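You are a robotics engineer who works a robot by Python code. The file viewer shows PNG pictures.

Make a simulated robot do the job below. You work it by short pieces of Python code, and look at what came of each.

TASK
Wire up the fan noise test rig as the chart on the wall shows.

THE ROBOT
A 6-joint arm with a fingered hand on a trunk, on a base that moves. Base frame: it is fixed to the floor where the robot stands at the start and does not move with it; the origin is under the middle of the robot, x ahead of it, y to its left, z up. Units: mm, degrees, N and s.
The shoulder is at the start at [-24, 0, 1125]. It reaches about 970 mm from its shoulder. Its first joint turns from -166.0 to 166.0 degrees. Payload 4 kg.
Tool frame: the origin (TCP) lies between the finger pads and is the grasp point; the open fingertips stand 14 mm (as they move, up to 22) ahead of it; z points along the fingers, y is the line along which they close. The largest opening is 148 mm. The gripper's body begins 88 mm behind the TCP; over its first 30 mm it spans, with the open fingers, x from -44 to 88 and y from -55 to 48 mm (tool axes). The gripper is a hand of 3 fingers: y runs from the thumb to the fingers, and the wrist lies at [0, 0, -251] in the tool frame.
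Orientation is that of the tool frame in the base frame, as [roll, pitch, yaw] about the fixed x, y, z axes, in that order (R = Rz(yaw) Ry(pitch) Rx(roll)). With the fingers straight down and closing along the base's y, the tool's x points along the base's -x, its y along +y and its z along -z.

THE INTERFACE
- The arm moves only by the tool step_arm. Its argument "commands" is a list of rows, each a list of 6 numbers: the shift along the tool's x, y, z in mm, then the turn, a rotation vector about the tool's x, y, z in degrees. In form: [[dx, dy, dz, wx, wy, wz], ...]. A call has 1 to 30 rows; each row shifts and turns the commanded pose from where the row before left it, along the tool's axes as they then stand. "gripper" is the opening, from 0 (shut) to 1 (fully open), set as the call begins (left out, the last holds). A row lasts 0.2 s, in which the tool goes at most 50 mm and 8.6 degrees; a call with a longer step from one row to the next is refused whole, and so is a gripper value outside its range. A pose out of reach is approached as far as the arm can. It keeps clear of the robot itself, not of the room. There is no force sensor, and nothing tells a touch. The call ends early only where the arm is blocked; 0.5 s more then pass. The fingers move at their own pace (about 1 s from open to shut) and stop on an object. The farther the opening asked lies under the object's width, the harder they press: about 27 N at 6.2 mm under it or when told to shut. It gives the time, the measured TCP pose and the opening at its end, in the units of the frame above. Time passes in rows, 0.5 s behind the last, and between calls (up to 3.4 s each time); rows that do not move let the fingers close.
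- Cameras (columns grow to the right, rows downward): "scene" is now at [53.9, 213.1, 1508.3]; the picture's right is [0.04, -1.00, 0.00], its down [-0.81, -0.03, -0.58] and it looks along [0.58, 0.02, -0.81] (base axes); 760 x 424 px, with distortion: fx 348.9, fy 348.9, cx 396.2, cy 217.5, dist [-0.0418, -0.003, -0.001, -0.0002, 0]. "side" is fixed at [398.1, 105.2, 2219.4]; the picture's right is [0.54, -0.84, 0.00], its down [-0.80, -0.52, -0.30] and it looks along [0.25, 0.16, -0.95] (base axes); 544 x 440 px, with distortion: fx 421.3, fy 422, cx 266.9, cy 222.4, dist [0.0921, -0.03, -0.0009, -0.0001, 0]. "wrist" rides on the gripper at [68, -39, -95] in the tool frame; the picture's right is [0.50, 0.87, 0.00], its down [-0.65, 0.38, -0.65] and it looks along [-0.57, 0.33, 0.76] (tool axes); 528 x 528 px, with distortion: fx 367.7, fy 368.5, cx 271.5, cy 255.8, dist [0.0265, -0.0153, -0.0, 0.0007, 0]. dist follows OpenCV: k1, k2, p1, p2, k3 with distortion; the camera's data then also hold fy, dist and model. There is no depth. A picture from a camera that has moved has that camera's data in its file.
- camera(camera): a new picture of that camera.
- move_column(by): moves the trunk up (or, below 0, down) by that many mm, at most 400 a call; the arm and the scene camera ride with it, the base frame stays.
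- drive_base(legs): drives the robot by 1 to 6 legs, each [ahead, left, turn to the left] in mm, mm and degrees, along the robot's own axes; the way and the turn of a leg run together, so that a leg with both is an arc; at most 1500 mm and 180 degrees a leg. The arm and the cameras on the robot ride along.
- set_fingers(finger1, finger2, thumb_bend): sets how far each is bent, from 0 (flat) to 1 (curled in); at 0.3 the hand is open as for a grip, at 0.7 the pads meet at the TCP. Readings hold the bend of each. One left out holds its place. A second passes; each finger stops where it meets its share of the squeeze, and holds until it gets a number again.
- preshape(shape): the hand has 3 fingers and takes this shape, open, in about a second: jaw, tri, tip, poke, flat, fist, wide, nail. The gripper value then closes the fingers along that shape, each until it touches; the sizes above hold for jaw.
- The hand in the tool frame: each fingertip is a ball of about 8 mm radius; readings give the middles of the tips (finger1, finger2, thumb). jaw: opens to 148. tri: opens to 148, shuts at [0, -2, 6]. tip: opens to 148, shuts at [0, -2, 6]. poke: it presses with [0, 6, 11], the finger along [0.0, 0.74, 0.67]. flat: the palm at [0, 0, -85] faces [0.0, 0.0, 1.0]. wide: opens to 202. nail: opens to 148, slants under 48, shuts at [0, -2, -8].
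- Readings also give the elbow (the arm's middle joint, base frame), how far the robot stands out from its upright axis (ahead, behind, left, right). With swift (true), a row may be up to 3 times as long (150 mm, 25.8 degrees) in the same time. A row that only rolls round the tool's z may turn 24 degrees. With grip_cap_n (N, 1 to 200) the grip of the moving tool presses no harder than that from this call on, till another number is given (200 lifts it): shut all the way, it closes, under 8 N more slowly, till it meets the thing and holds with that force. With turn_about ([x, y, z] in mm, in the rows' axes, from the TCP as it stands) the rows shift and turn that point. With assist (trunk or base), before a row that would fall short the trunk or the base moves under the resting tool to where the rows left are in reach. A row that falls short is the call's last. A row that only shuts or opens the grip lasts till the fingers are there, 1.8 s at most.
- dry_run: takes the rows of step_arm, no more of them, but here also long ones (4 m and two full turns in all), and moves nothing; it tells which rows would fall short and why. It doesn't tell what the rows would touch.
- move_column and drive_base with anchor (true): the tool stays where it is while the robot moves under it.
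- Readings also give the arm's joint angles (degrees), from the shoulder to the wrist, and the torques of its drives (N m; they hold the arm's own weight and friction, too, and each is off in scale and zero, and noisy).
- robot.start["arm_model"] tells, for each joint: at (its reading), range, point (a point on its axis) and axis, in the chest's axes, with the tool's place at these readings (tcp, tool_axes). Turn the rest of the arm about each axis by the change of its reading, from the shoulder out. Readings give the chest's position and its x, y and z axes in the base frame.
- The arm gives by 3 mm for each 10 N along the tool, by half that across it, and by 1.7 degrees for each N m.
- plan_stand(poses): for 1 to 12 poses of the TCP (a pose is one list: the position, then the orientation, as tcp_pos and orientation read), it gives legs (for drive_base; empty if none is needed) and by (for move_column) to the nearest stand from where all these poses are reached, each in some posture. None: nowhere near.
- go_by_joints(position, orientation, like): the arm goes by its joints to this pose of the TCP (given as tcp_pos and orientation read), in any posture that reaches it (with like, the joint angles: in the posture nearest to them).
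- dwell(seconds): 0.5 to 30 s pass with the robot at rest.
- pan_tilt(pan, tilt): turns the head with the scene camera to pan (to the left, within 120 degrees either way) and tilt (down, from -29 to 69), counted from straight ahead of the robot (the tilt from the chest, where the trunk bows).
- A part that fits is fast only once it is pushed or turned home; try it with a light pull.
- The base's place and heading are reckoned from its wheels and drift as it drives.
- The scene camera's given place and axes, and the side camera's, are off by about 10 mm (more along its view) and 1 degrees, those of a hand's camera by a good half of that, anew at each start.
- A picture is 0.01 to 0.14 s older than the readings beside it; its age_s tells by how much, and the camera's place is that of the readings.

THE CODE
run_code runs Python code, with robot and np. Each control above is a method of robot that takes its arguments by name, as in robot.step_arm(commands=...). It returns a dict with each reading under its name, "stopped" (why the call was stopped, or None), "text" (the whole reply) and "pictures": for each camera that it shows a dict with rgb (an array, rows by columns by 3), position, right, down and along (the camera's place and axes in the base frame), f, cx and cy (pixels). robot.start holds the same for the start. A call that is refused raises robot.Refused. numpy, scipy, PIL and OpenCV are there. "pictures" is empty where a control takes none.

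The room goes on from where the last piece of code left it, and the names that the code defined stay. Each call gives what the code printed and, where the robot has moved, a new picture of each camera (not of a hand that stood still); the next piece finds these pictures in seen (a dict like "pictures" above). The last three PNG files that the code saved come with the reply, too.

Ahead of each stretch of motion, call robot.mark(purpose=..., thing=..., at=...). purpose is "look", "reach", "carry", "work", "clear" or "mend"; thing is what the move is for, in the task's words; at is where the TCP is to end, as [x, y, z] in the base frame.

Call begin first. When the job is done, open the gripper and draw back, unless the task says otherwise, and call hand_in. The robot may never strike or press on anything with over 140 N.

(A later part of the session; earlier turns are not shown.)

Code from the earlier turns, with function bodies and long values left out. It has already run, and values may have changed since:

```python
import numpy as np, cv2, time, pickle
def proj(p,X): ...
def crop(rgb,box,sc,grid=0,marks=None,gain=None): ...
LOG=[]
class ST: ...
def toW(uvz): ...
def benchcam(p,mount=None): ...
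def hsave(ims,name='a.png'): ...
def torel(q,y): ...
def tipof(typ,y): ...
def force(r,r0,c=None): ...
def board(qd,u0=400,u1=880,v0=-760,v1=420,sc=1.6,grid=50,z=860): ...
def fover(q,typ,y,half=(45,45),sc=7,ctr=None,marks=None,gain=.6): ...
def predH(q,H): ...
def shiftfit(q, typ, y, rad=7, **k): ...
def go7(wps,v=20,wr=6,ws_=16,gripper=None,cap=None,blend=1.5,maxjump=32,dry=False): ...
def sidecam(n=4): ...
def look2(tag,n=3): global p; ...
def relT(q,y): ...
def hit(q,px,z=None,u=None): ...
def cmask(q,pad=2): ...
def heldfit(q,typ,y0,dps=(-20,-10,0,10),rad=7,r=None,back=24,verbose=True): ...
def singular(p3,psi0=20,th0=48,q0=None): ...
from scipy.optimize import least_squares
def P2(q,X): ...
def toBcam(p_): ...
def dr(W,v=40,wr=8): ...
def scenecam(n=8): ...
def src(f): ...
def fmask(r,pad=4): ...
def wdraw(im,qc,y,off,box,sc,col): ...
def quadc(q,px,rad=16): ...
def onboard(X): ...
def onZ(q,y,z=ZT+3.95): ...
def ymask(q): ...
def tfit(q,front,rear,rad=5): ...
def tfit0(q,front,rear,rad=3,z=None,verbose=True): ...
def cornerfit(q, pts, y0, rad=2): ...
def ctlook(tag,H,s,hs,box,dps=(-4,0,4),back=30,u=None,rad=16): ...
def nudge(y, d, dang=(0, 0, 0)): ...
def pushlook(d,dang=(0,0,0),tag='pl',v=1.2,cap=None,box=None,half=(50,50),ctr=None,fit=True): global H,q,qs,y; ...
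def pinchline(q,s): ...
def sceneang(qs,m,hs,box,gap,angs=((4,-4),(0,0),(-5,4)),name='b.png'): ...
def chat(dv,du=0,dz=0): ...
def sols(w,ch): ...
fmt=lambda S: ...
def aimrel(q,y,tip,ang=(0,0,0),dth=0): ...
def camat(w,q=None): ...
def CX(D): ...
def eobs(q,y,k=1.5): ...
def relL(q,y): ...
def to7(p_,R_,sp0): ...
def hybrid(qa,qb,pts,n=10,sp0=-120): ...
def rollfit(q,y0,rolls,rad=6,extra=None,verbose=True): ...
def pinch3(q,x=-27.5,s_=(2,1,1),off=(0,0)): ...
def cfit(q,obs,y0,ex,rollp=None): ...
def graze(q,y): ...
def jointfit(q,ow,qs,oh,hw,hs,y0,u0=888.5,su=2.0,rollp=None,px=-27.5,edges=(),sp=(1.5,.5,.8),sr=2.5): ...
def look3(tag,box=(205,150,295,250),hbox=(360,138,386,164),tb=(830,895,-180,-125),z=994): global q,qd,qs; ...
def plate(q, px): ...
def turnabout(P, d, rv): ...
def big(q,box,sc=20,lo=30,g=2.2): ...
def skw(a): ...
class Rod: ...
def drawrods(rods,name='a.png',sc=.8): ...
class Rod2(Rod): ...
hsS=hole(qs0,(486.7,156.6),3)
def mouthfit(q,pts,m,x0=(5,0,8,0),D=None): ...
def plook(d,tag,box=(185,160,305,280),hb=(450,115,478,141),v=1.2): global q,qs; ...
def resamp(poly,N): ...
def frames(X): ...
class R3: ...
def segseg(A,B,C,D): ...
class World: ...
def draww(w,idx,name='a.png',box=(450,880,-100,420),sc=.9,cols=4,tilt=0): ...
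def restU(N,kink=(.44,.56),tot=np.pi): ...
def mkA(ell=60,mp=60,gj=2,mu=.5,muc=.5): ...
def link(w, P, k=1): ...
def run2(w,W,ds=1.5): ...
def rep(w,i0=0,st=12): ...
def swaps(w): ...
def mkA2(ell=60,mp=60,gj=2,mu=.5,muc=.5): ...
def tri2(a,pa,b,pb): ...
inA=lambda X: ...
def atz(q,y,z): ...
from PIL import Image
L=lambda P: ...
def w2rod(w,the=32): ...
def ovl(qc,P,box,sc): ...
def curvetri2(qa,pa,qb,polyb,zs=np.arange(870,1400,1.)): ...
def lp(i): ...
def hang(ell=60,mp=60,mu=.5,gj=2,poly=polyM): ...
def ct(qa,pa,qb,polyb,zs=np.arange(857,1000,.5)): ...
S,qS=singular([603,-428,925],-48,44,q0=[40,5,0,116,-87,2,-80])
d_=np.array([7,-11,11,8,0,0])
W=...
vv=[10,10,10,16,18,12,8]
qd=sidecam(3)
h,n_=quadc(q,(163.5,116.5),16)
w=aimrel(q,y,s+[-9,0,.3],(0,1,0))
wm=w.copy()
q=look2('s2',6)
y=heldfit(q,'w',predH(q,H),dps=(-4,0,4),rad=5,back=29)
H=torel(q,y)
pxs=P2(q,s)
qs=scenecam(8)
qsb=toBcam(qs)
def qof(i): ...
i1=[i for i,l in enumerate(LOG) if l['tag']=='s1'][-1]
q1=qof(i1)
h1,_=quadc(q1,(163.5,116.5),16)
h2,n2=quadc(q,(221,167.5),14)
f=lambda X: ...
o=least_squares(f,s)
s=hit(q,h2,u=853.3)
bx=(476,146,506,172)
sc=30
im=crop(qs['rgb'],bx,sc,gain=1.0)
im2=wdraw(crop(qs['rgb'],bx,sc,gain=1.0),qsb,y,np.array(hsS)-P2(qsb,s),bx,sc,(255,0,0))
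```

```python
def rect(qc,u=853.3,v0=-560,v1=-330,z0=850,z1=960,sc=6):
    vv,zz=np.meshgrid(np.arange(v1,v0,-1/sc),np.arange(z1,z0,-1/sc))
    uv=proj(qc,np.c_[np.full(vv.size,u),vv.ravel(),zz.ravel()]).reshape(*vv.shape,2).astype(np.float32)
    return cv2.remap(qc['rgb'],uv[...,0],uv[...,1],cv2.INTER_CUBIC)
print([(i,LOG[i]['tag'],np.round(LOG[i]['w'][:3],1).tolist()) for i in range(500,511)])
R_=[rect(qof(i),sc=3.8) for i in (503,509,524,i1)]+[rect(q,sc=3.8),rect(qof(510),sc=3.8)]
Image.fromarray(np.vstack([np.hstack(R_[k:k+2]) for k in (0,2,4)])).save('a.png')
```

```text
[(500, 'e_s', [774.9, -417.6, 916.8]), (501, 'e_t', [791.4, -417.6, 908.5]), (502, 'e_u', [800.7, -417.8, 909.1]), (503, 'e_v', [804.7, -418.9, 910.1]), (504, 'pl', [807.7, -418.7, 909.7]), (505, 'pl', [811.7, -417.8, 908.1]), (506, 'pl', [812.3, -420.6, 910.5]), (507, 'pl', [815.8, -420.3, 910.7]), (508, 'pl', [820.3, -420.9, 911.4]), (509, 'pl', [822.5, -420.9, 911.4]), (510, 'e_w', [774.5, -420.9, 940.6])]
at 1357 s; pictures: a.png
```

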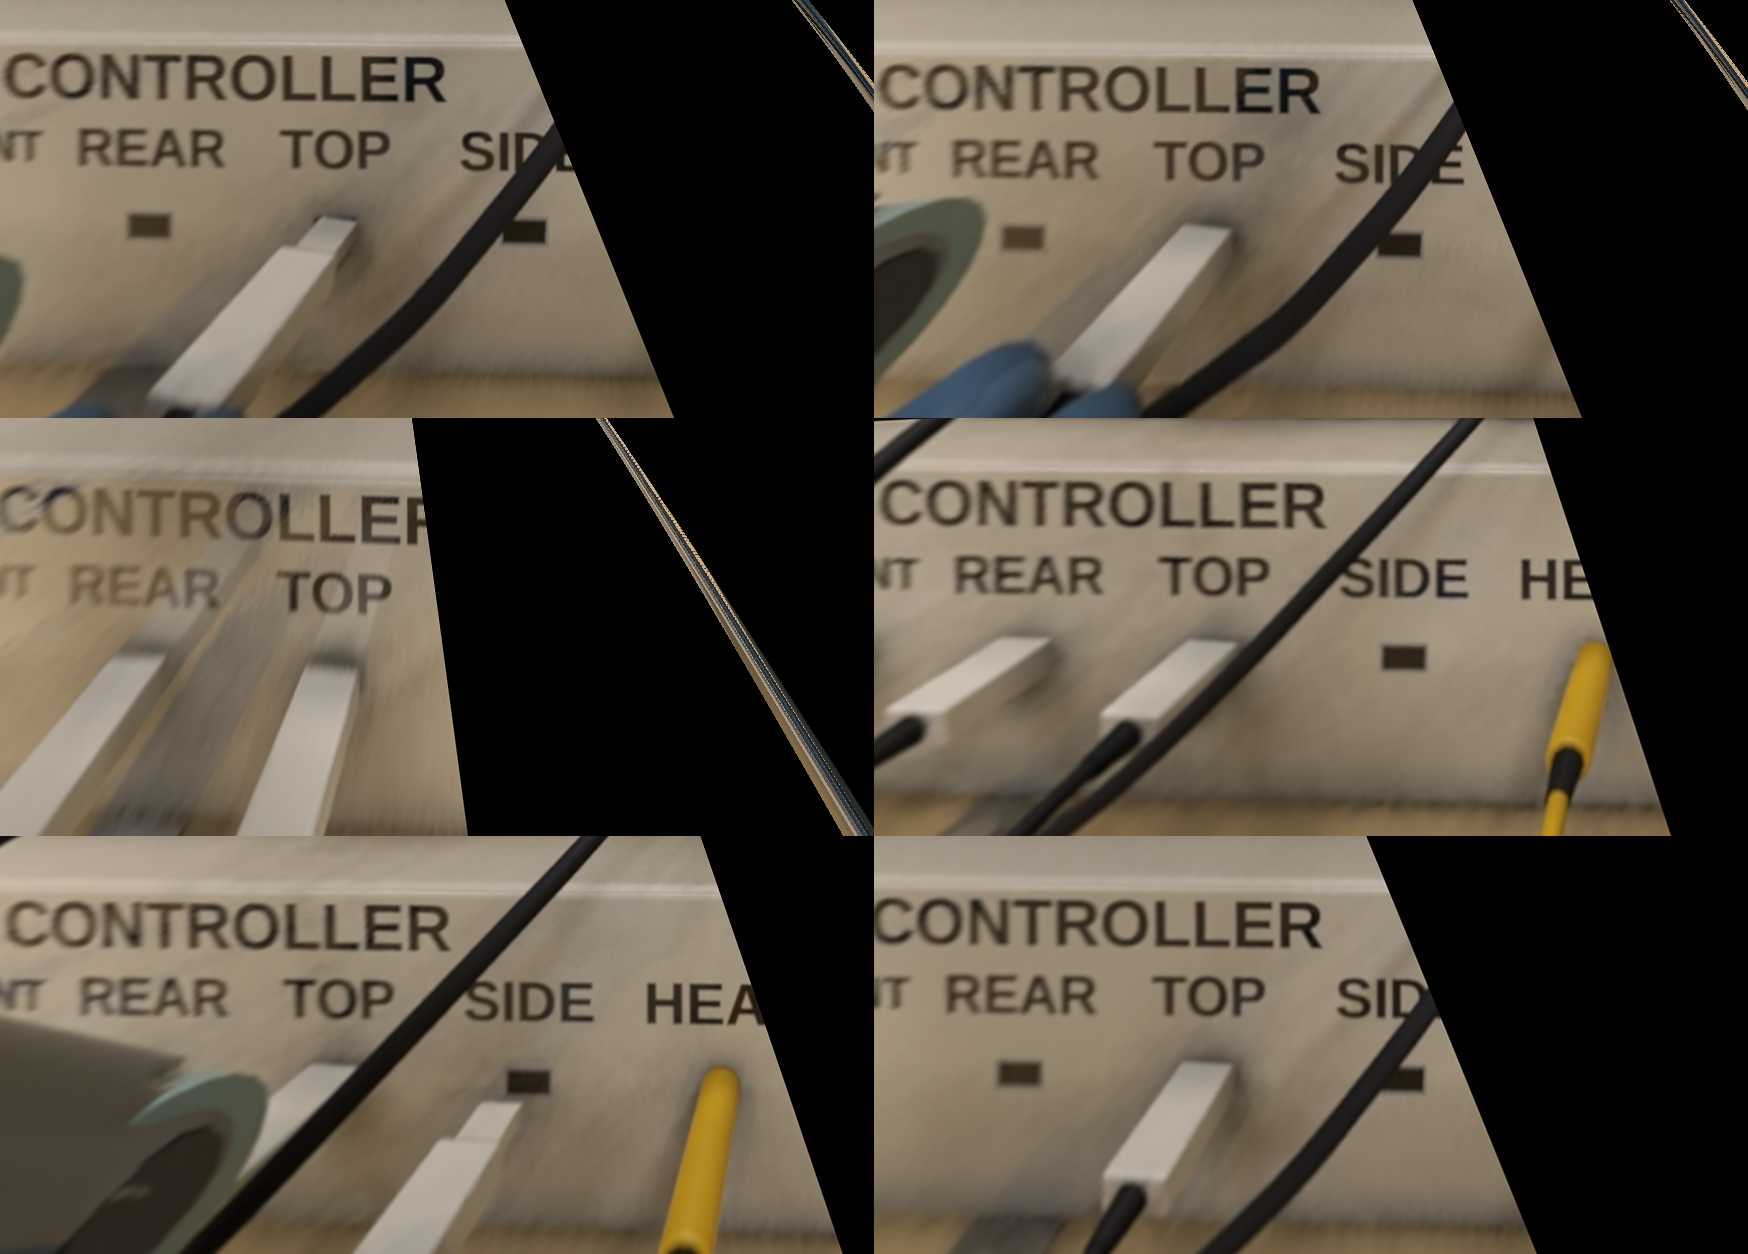

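```python
def eccscale(qa,qb,box,sc=5,excl=None):
    v0,v1,z0,z1=box
    A=rect(qa,v0=v0,v1=v1,z0=z0,z1=z1,sc=sc).astype(np.float32).mean(2); B=rect(qb,v0=v0-8,v1=v1+8,z0=z0-8,z1=z1+8,sc=sc).astype(np.float32).mean(2)
    hp=lambda I:cv2.GaussianBlur(I,(0,0),2.5)/(cv2.GaussianBlur(I,(0,0),25)+5)
    A=hp(A);B=hp(B); res=cv2.matchTemplate(B,A,cv2.TM_CCOEFF_NORMED); _,mx,_,loc=cv2.minMaxLoc(res)
    M=np.array([[1,0,loc[0]],[0,1,loc[1]]],np.float32); cc,M=cv2.findTransformECC(A,B,M,cv2.MOTION_AFFINE,(3,200,1e-6),None,1)
    return cc,np.round(M[:,:2],4).ravel()
for i in (503,505,508,509,510,i1):
    print(i,eccscale(q,qof(i),(-452,-375,912,948)),np.round(qof(i)['position'],1))
print(np.round(q['position'],1))
for i,y0 in [(509,[853,-419,897,0,0,0]),(510,[853,-419,898,0,0,0])]:
    qq=qof(i); qq['mask']=fmask(LOG[i]['r'])
    yy=shiftfit(qq,'w',np.array(y0,float),rad=9,sig=(4,4,4,2,2,2),pxskip=cmask(qq)); 
    globals()['im%d'%i]=fover(qq,'w',yy,half=(55,55),sc=6)
hsave([im509,im510],'a.png')
```

```text
503 (0.8060981324563312, array([ 0.99, -0.  , -0.  ,  0.99], dtype=float32)) [ 765.5 -498.9 1001.3]
505 (0.8032536548271391, array([ 0.99, -0.01, -0.  ,  0.99], dtype=float32)) [ 770.8 -497.6  998.3]
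508 (0.8012901914999644, array([ 0.99, -0.  , -0.  ,  0.99], dtype=float32)) [ 777.3 -500.1 1002.3]
509 (0.7997890740588259, array([ 1., -0., -0.,  1.], dtype=float32)) [ 777.6 -500.5 1002.3]
510 (0.8033702633815137, array([ 1.02, -0.  , -0.  ,  1.01], dtype=float32)) [ 733.8 -502.6 1030. ]
611 (0.8981152686749155, array([1.01, 0.02, 0.01, 1.02], dtype=float32)) [ 701.  -548.9 1013.6]
[ 756.7 -542.1 1005.7]
flat [ 854.15 -419.88  898.74   -3.75   -0.58   -0.47] +- [0.36 0.41 0.51 0.9  0.99 0.57] n 54 med 0.19
flat [ 851.47 -418.33  896.48    2.52   -6.68    0.11] +- [0.76 0.53 0.84 0.59 0.77 0.72] n 74 med 0.22
at 1357 s; pictures: a.png
```

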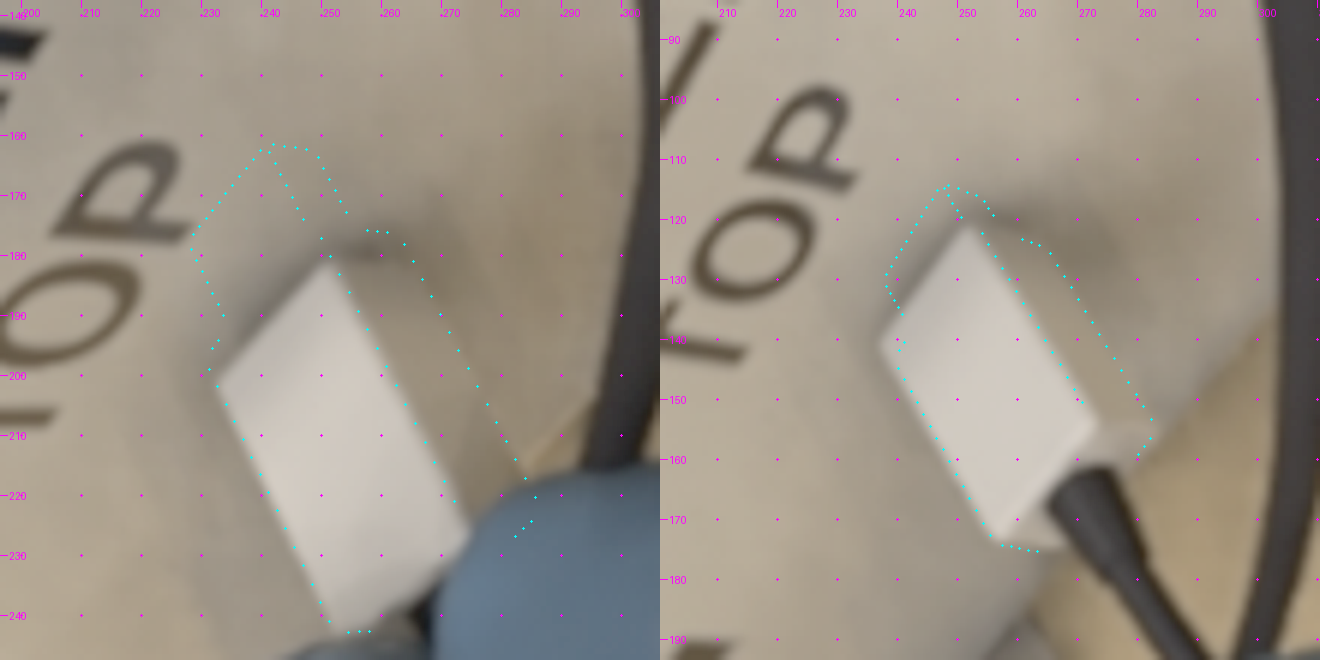

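```python
qs=scenecam(16); qsb=toBcam(qs)
bx=(468,148,504,172); sc=24; ims=[]
def enh(rgb): return np.clip((rgb.astype(float)-40)*1.6,0,255).astype(np.uint8)
for u_ in (851,853.3,855.5):
    s_=hit(q,h2,u=u_); im=wdraw(crop(enh(qs['rgb']),bx,sc,gain=1.0),qsb,y,np.array(hsS)-P2(qsb,s_),bx,sc,(255,0,0))
    im=wdraw(im,qsb,np.r_[s_+[0,49.4,0],0,0,0],np.array(hsS)-P2(qsb,s_),bx,sc,(0,255,255)); ims.append(np.array(im)); print(u_,s_-tipof('w',y))
ims.append(np.array(crop(enh(qs['rgb']),bx,sc,gain=1.0)))
Image.fromarray(np.vstack([np.hstack(ims[:2]),np.hstack(ims[2:])])).save('a.png')
```

```text
851 [ 5.51 -2.11  0.58]
853.3 [ 7.81 -0.36 -2.05]
855.5 [10.01  1.31 -4.56]
at 1357 s; pictures: a.png
```

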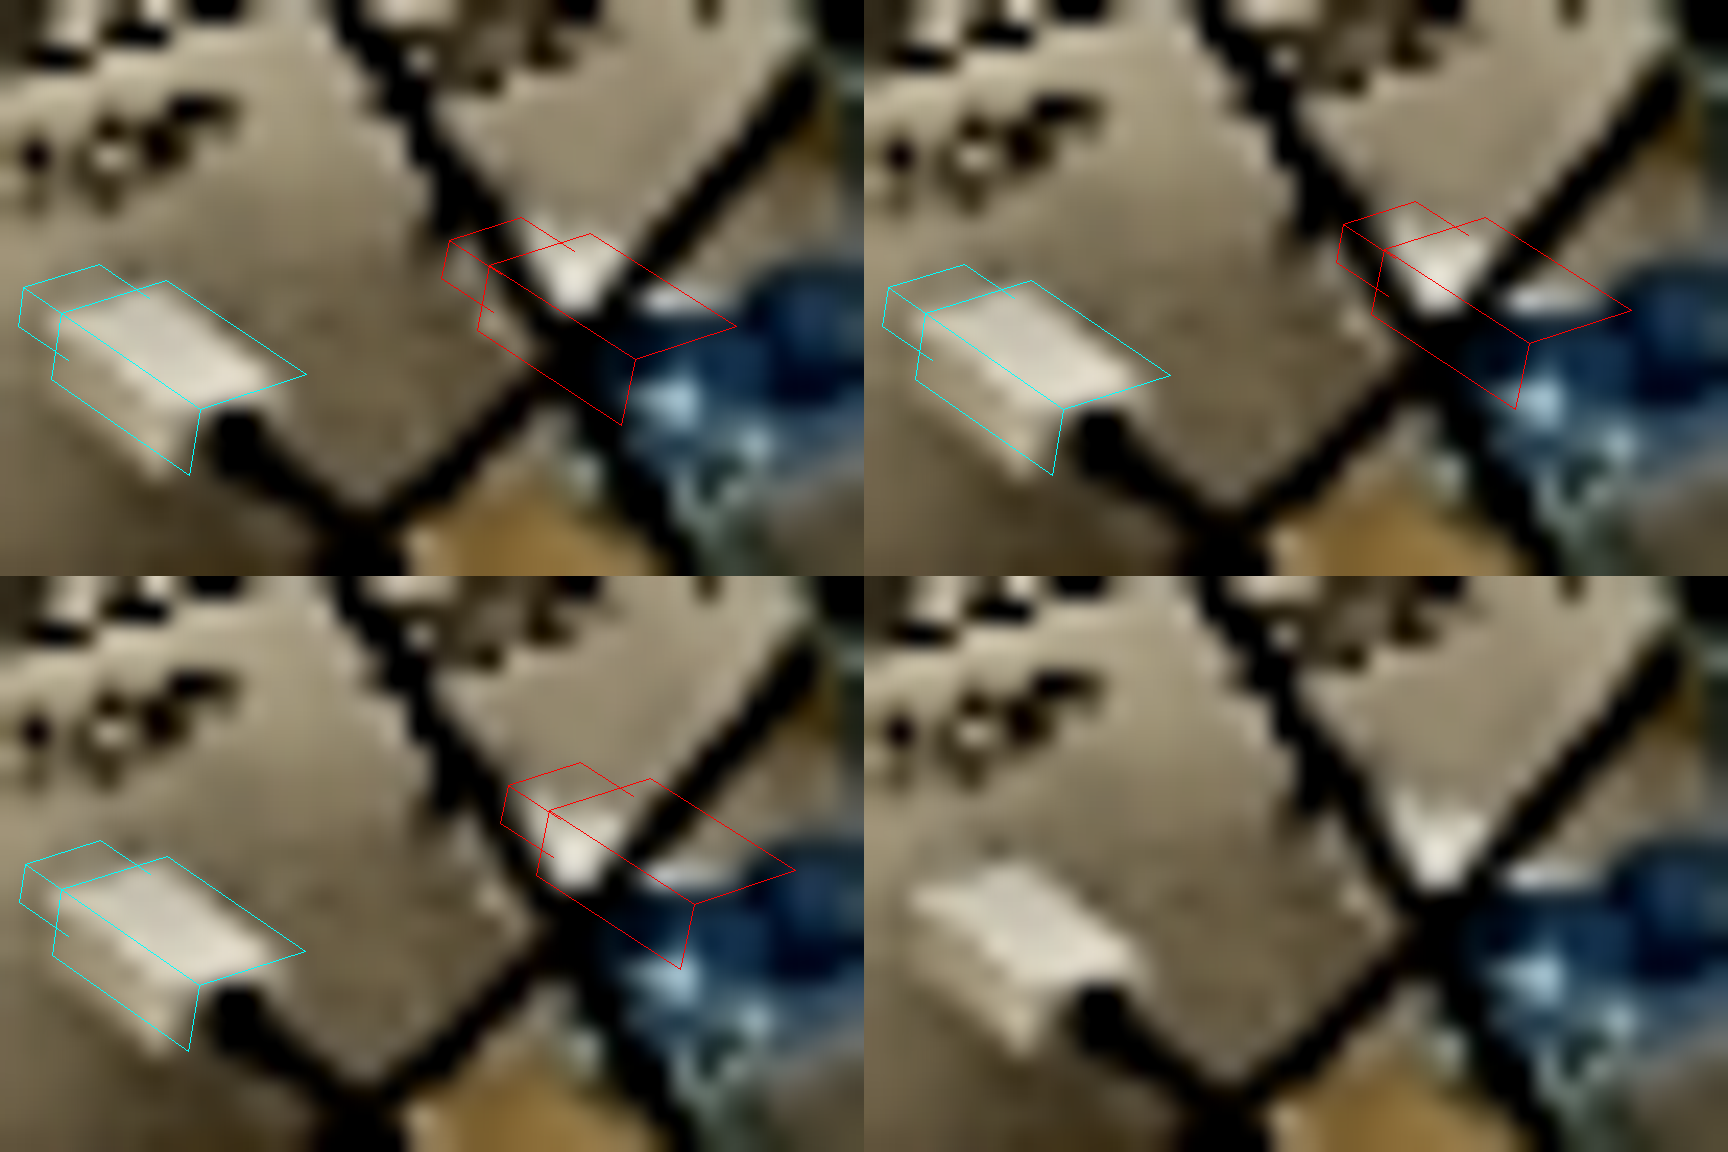

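```python
s=hit(q,h2,u=852.6); d=s+[-2.6,0,.1]-tipof('w',y); print(d)
w=nudge(y,d,(0,.8,0)); print(w)
r=go7([w],v=2,wr=1.5,blend=.5); rB=r
q=look2('s3',8); y=heldfit(q,'w',predH(q,H),dps=(0,),rad=4,back=29); H=torel(q,y)
qs=scenecam(16); qsb=toBcam(qs); print(P2(q,s))
bx=(468,148,504,172); sc=24
hsave([fover(q,'w',y,half=(45,45),sc=9,ctr=(232,185),marks=None),crop(enh(qs['rgb']),bx,sc,gain=1.0)],'a.png')
```

```text
[ 4.51 -0.89 -1.15]
[ 798.93 -468.27  912.98   -1.25   49.33   -0.49]
t 1358.3 4 rows; at [ 798.93 -468.27  912.98   -1.25   49.33   -0.49] -120.0 err [ 0.81 -0.37 -1.16 -0.03 -0.03  0.19] q [44.3, 38.9, 0.0, 64.4, -117.0, -43.7, -80.0]
flat [ 841.08 -469.4   896.21   -0.4     2.02    0.34] +- [0.65 0.5  0.71 0.94 1.39 0.67] n 75 med 0.07
score 41.2 [[-27.0, -6.8, 1.9], [-27.4, 7.7, 2.4], [-76.9, 1.7, 15.7]] th_eff 47.3
[223.74 175.7 ]
at 1358 s; pictures: scene, wrist, side, a.png
```

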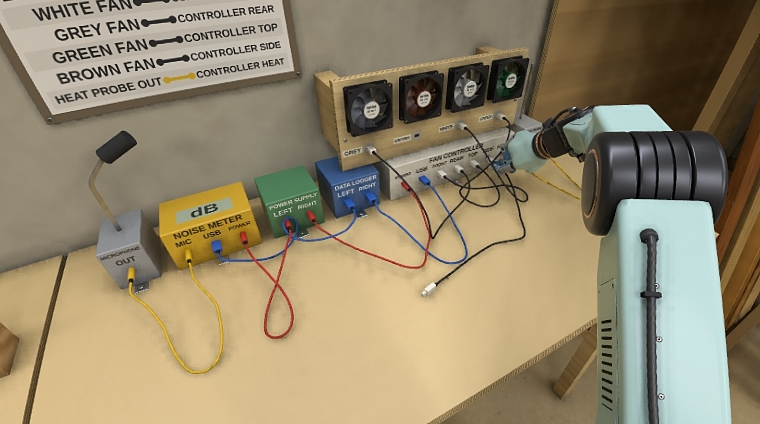

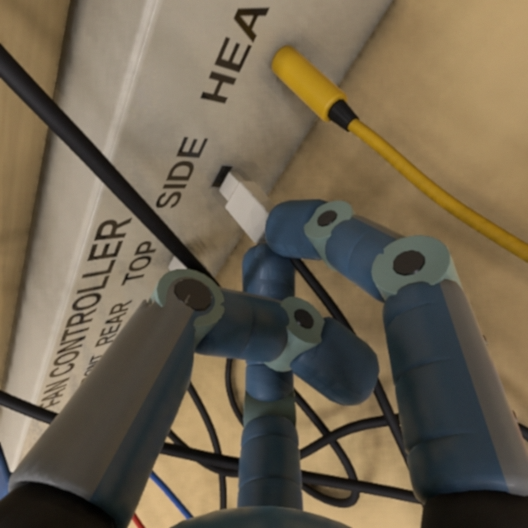

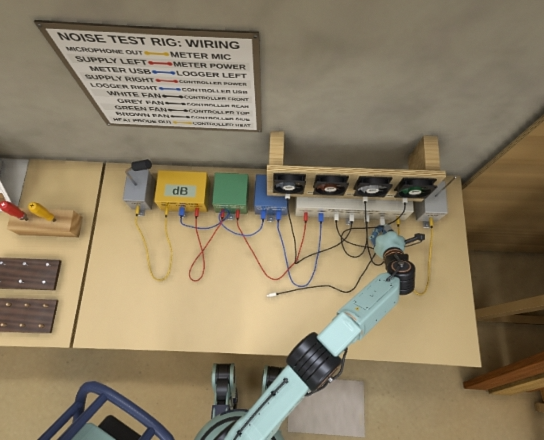

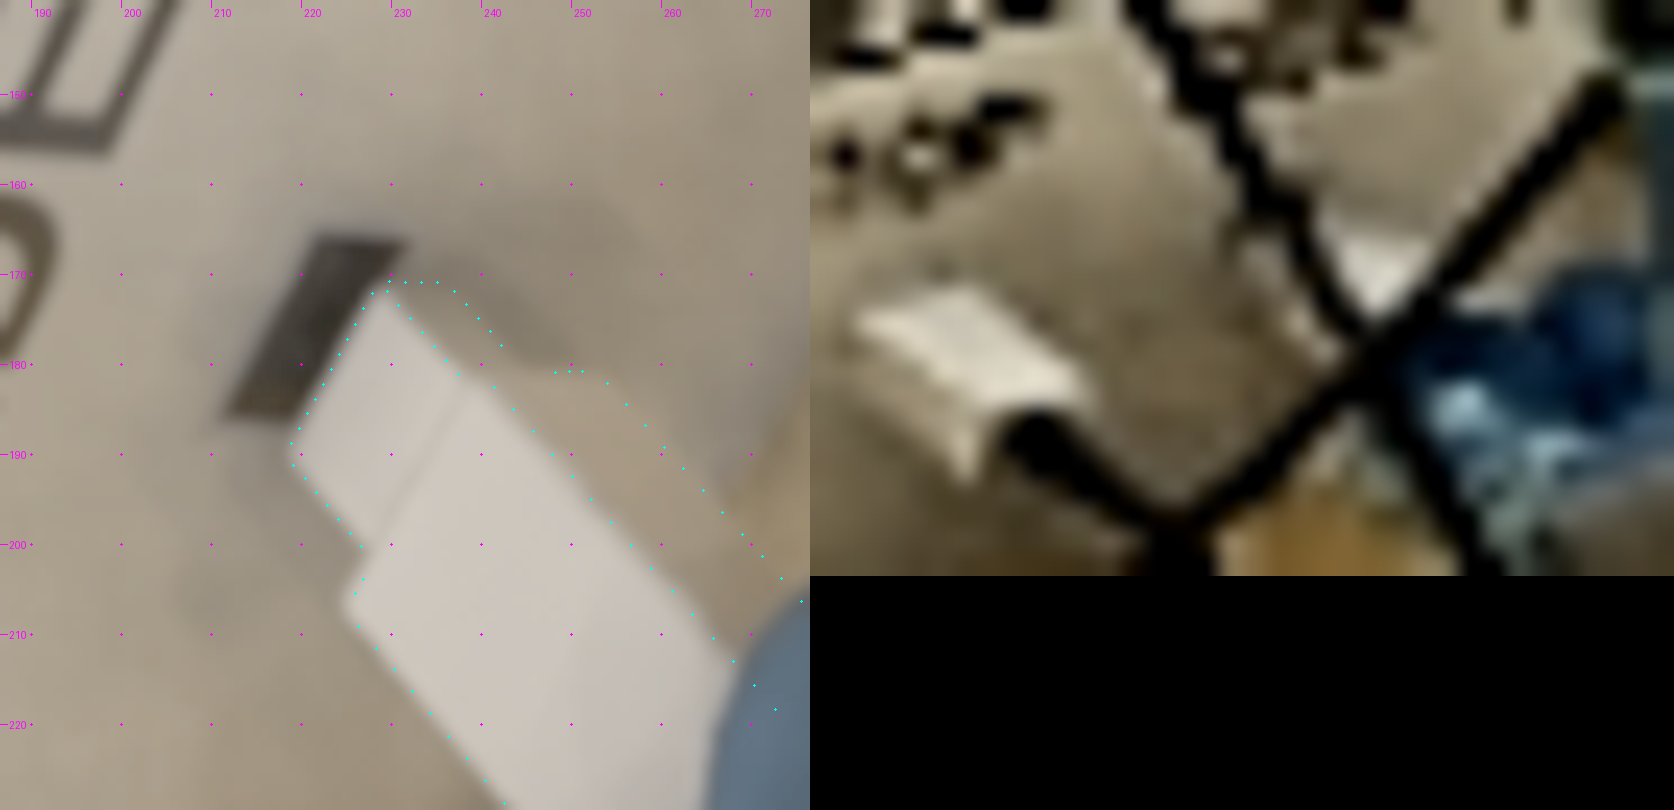

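```python
h3=np.array([221.3,176.2])
for u_ in (851.6,852.6,853.6): print(u_,hit(q,h3,u=u_)-tipof('w',y))
ims=[np.array(crop(enh(lp(i)),(190,140,280,230),6,gain=1.0)) for i in (556,557,519)]
ims2=[np.array(crop(enh(q['rgb']),(190,140,280,230),6,gain=1.0))]
for u_ in (851.6,853.6):
    s_=hit(q,h3,u=u_); bx=(476,148,500,172); im=wdraw(crop(enh(qs['rgb']),bx,22.5,gain=1.0),qsb,y,np.array(hsS)-[.5,0]-P2(qsb,s_),bx,22.5,(255,0,0)); ims2.append(np.array(im))
Image.fromarray(np.vstack([np.hstack(ims),np.hstack(ims2)])).save('a.png')
```

```text
851.6 [ 2.16 -0.39  1.82]
852.6 [3.16 0.4  0.68]
853.6 [ 4.16  1.19 -0.46]
at 1358 s; pictures: a.png
```

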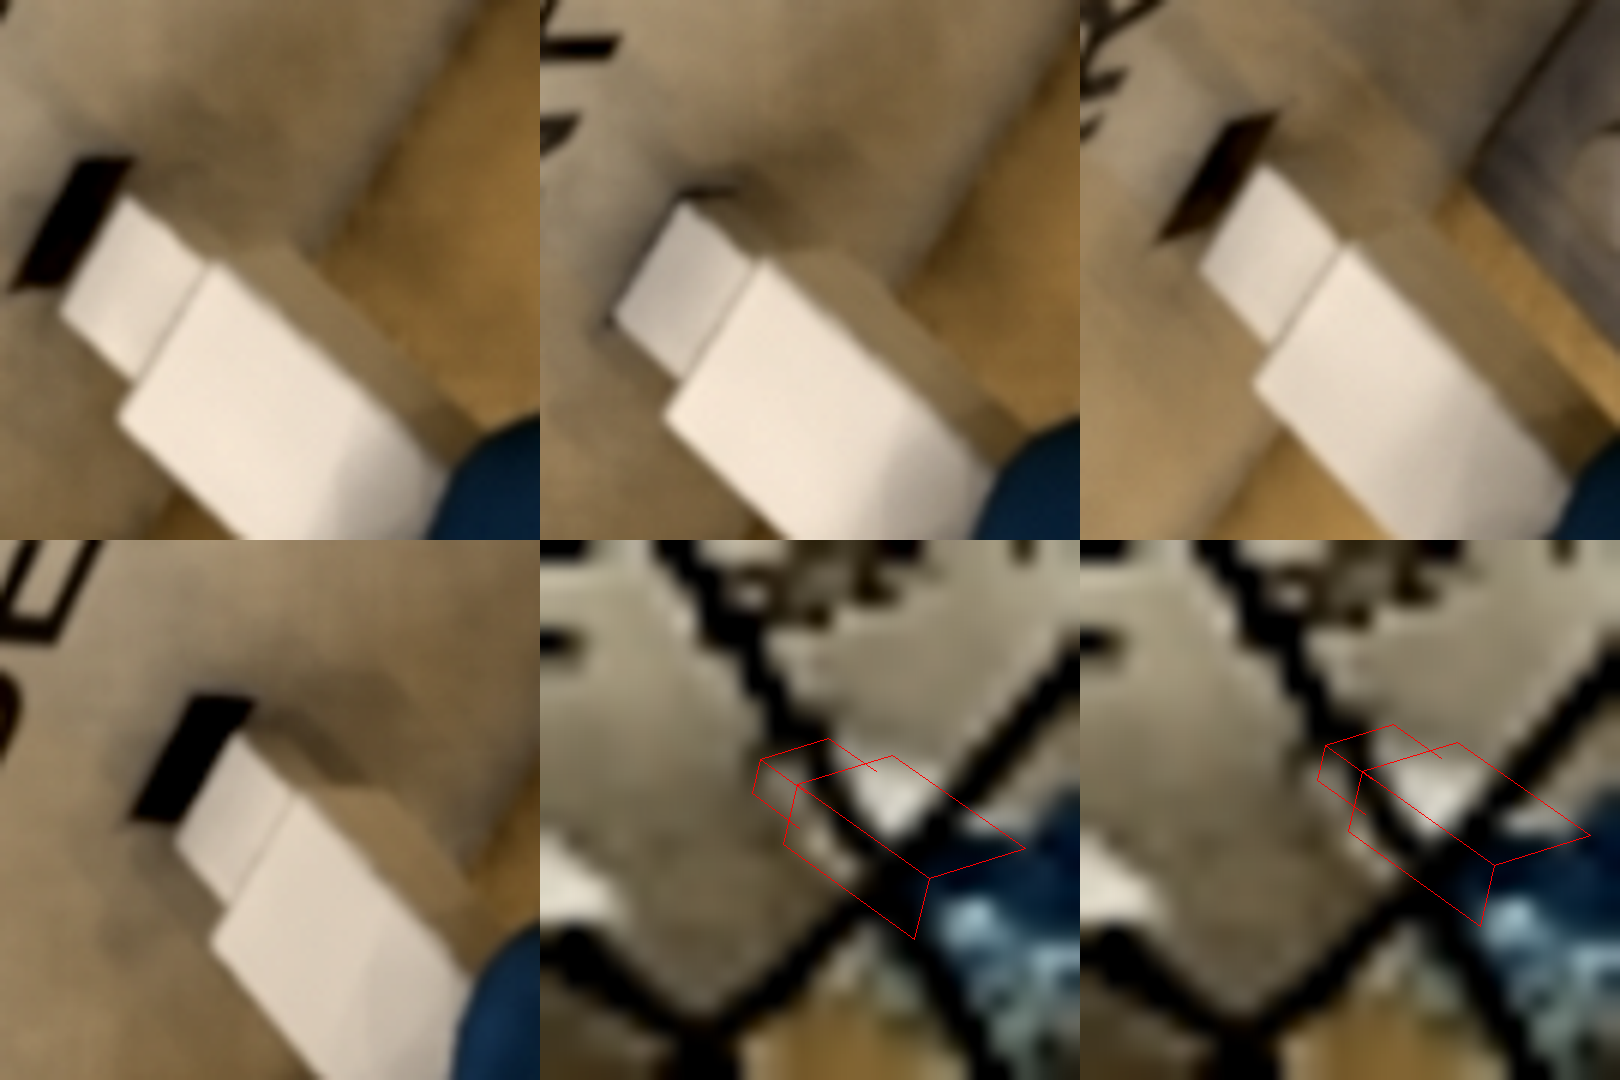

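```python
s=hit(q,h3,u=852.9); m=s.copy(); ST.box=(476,148,502,174)
robot.mark(purpose='work',thing=ST.thing,at=[float(a) for a in toW(ST.w[:3]+[20,0,1])])
r=go7([ST.w+[1.6,.5,.5,0,0,0],ST.w+[5.2,.6,.7,0,0,0]],v=1.2,blend=.5,cap=20); print('F',np.round(force(r,rB)[0],1),r['fingertips'][:2])
q=look2('s4',8); qs=scenecam(10)
hsave([crop(enh(q['rgb']),(185,145,295,255),7.5,grid=5,gain=1.0),crop(enh(qs['rgb']),ST.box,31,gain=1.0)],'a.png'); pinchline(q,m)
```

```text
t 1359.8 6 rows; at [ 804.13 -467.67  913.68   -1.25   49.33   -0.49] -120.0 err [-0.75 -0.91 -0.96 -0.13 -0.03  0.19] q [44.0, 39.2, 0.0, 63.5, -117.6, -43.8, -79.1]
F [ 2.6 -0.1  0.3] [[9.1, 3.5, 4.1], [-6.8, 3.7, 1.8]]
pinch->socket [37.3  0.3 -2. ] yaw 0.4 pitch -3.1 tips [[-36.6, -8.2, 1.4], [-38.1, 7.7, 2.7]]
at 1360 s; pictures: scene, wrist, side, a.png
```

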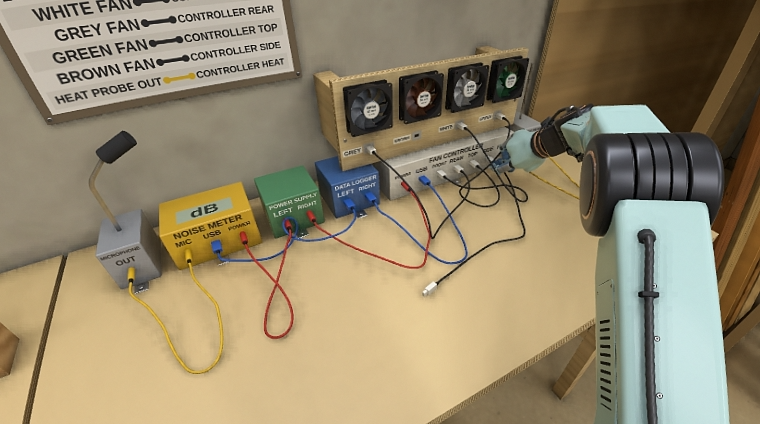

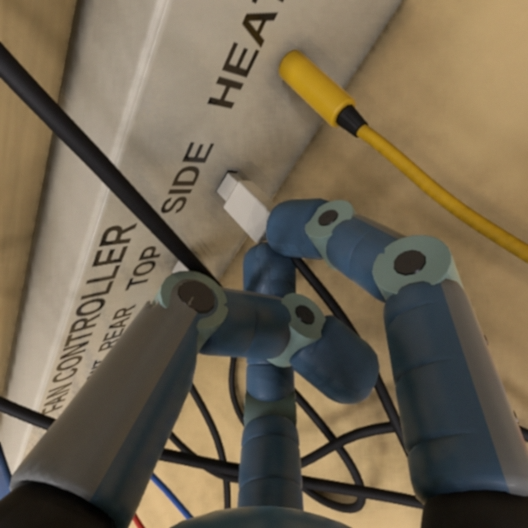

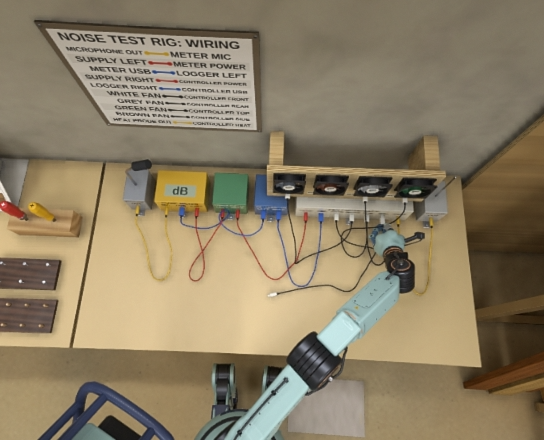

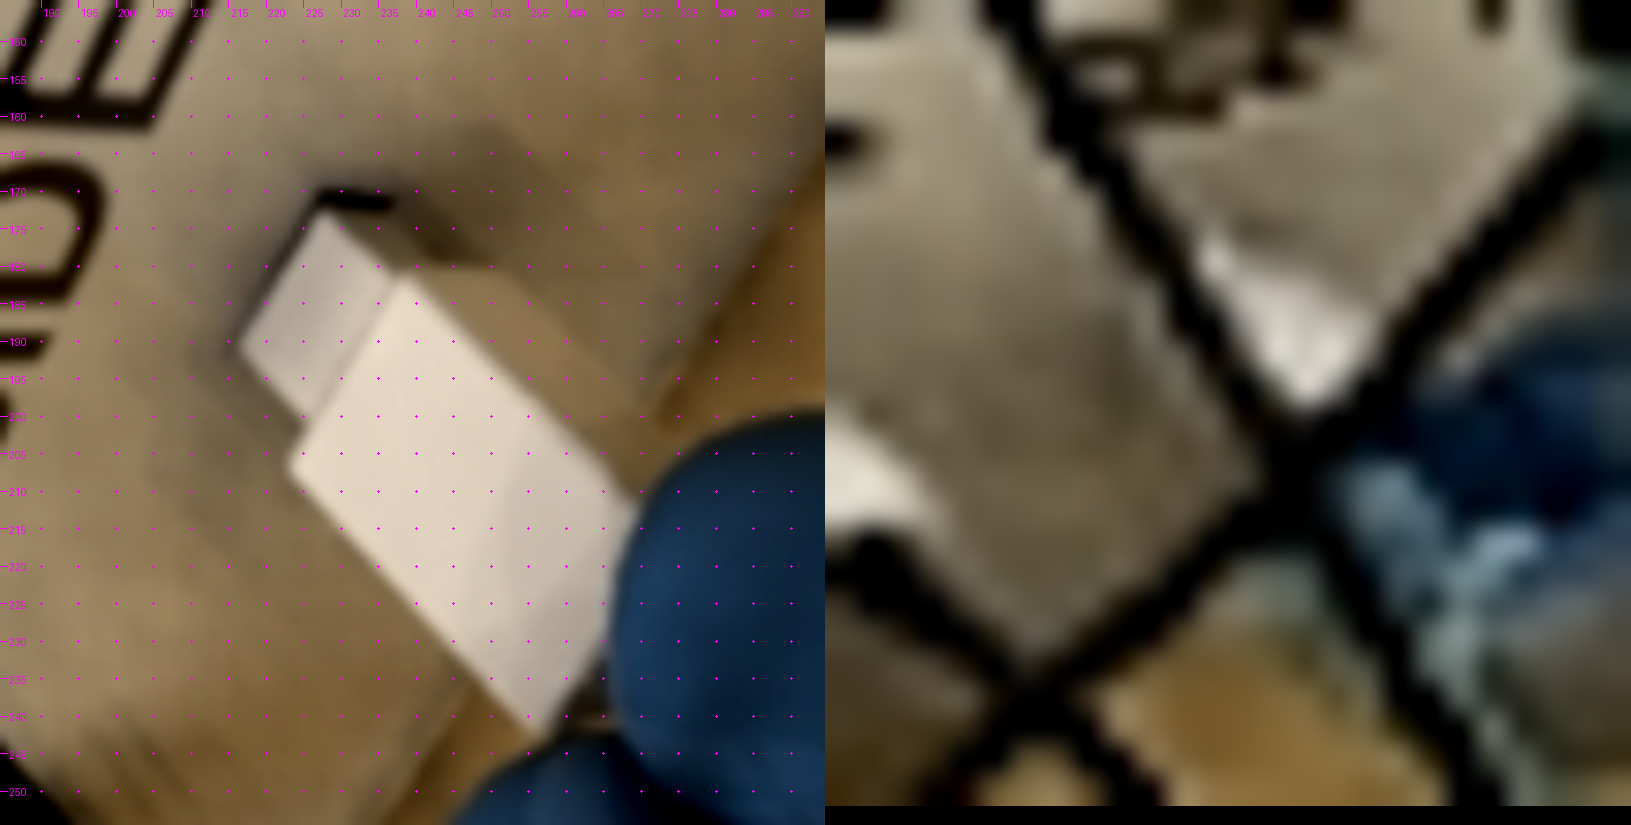

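```python
y=heldfit(q,'w',predH(q,H),dps=(0,),rad=3,back=29); H=torel(q,y)
r=go7([ST.w+[.6,-.6,0,0,0,0],ST.w+[4.5,-.7,.3,0,0,0]],v=1.2,blend=.5); print('F',np.round(force(r,rB)[0],1),r['fingertips'][:2])
q=look2('s5',8); qs=scenecam(10)
hsave([crop(enh(q['rgb']),(185,145,295,255),7.5,grid=5,gain=1.0),crop(enh(qs['rgb']),ST.box,31,gain=1.0)],'a.png'); pinchline(q,m)
```

```text
flat [ 844.94 -467.45  896.67    4.04   -0.36    3.14] +- [0.72 0.56 0.78 0.93 1.42 0.74] n 71 med 0.22
score 38.8 [[-29.2, -7.5, 1.8], [-29.6, 8.6, 2.2], [-78.4, 6.9, 12.9]] th_eff 49.7
t 1361.0 5 rows; at [ 808.63 -468.37  913.98   -1.25   49.33   -0.49] -120.0 err [-2.42 -0.38 -1.54 -0.03 -0.23  0.09] q [43.9, 39.7, 0.0, 62.5, -118.5, -43.8, -78.1]
F [ 8.4 -0.1  0.6] [[9.5, 5.4, 4.1], [-6.2, 5.9, 3.0]]
pinch->socket [36.3  3.   0.7] yaw 4.7 pitch 1.1 tips [[-35.9, -10.9, -0.8], [-36.7, 4.9, -0.6]]
at 1361 s; pictures: scene, wrist, side, a.png
```

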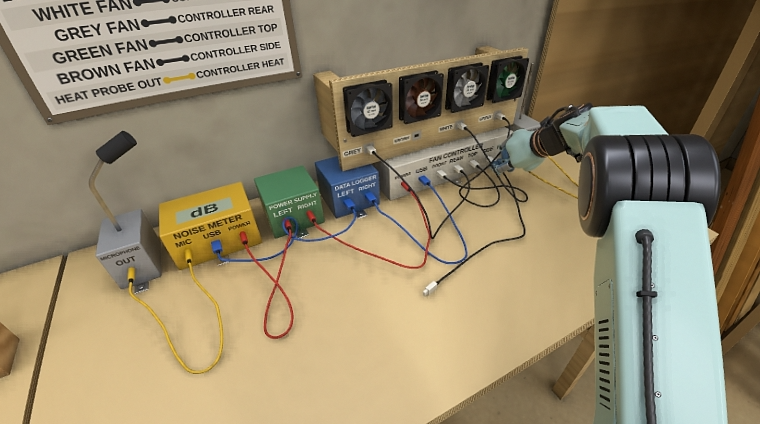

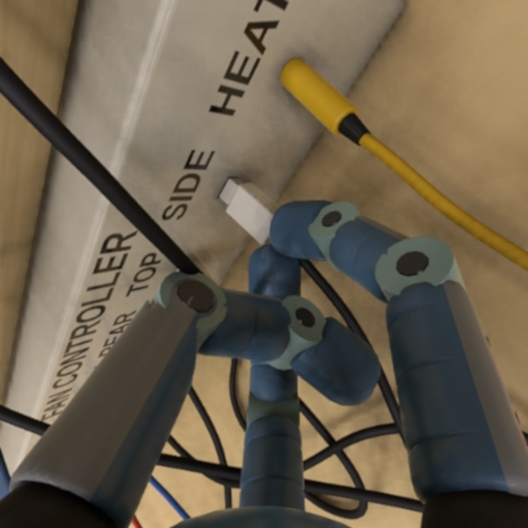

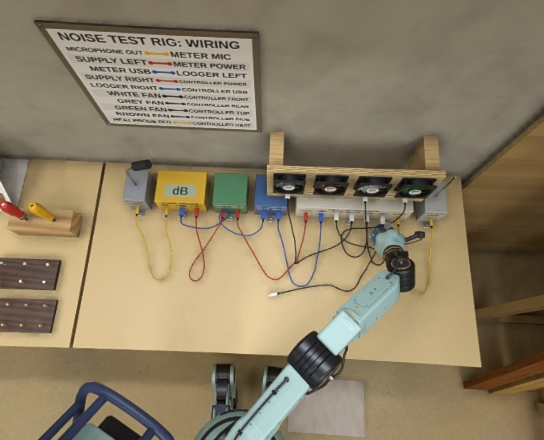

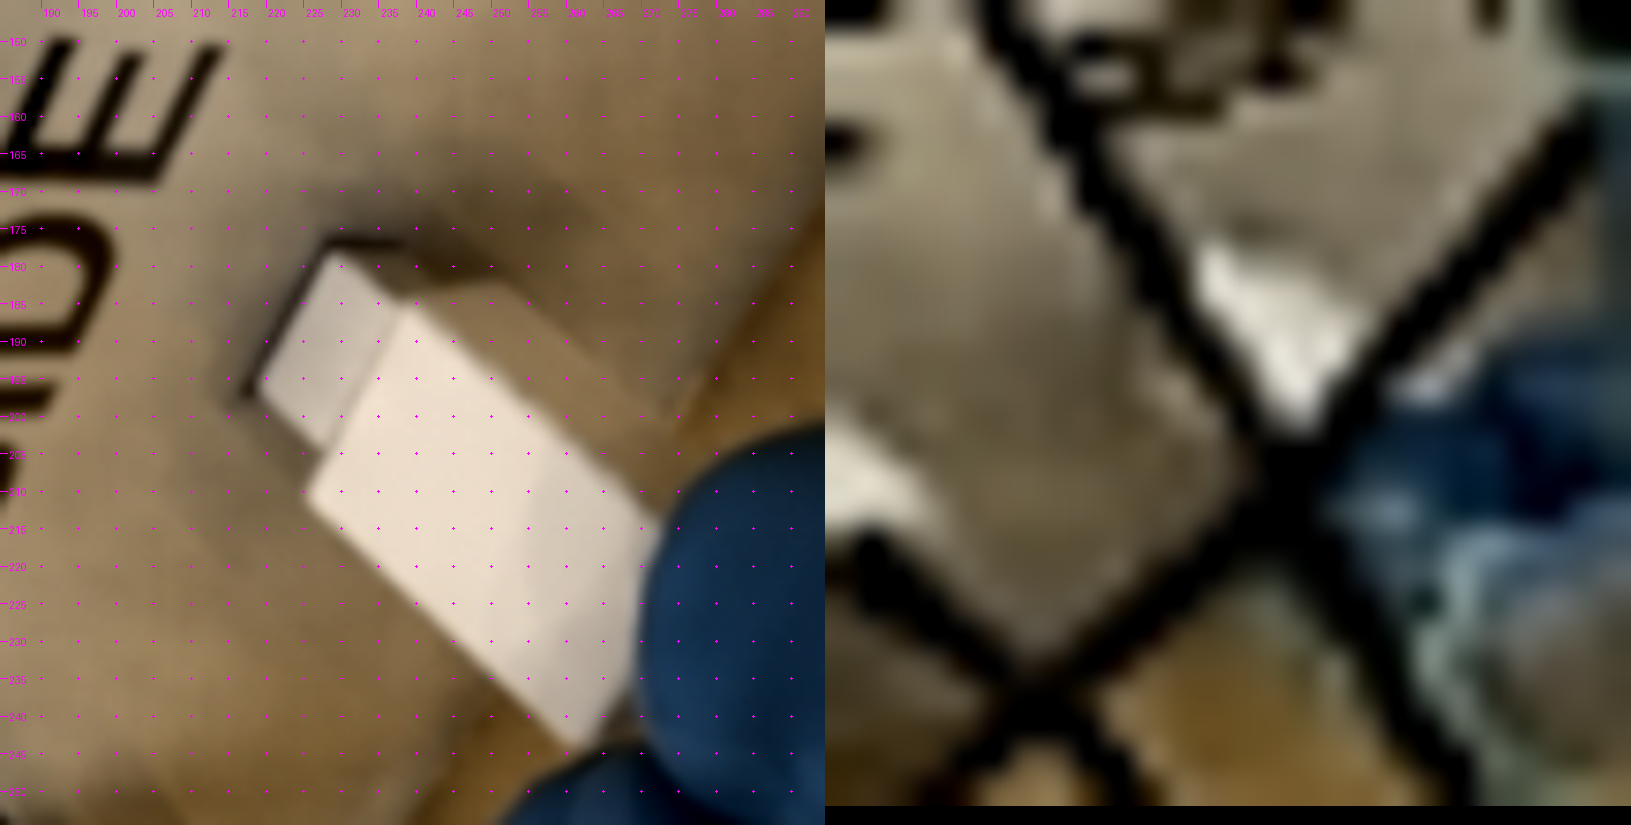

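```python
hc=np.array([227.7,187.2]); m=hit(q,hc,u=852.9); print(m)
yy=mouthfit(q,{'FR':(238,185.2),'FL':(225.3,210.5),'RL':(261,244.8),'FRb':(251,182.2)},m,x0=(6,5,0,0)); print(yy); pinchline(q,m); relT(q,yy)
```

```text
[ 852.9  -468.34  896.19]
[ 6.1  2.6  8.  -1.6  0.1 -0.3] [ 0.2 -1.7 -0.5  0.7  0.5  1.9 -0.5 -0.8  0.2 -0.5 -0.4]
[ 846.88 -468.51  895.09    2.55    7.97   -1.62]
pinch->socket [36.3  3.5  0. ] yaw 5.5 pitch 0.1 tips [[-35.9, -11.3, -0.2], [-36.7, 4.4, 0.1]]
tips in plug frame [[-29.9, -10.0, 4.9], [-30.0, 5.8, 5.5], [-77.0, 2.5, 25.3]]
at 1361 s; pictures: none, as the robot has not moved
```

```python
r=go7([ST.w+[.5,2.0,1.0,0,0,0],ST.w+[3,2.4,1.6,0,0,0]],v=1.2,blend=.5); print('F',np.round(force(r,rB)[0],1),r['fingertips'][:2])
q=look2('s6',8); qs=scenecam(10)
hsave([crop(enh(q['rgb']),(185,145,295,255),7.5,grid=5,gain=1.0),crop(enh(qs['rgb']),ST.box,31,gain=1.0)],'a.png'); pinchline(q,m)
```

```text
t 1362.7 6 rows; at [ 811.63 -465.97  915.58   -1.25   49.33   -0.49] -120.0 err [-2.78 -1.29 -2.22 -0.23 -0.43  0.09] q [43.6, 39.8, 0.0, 61.9, -119.1, -43.8, -77.1]
F [11.2 -0.2  1.1] [[8.6, 5.8, 3.5], [-6.4, 6.6, 3.0]]
pinch->socket [34.   0.1 -1.2] yaw 0.1 pitch -1.9 tips [[-33.8, -7.6, 1.3], [-34.3, 7.4, 1.0]]
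at 1363 s; pictures: scene, wrist, side, a.png
```

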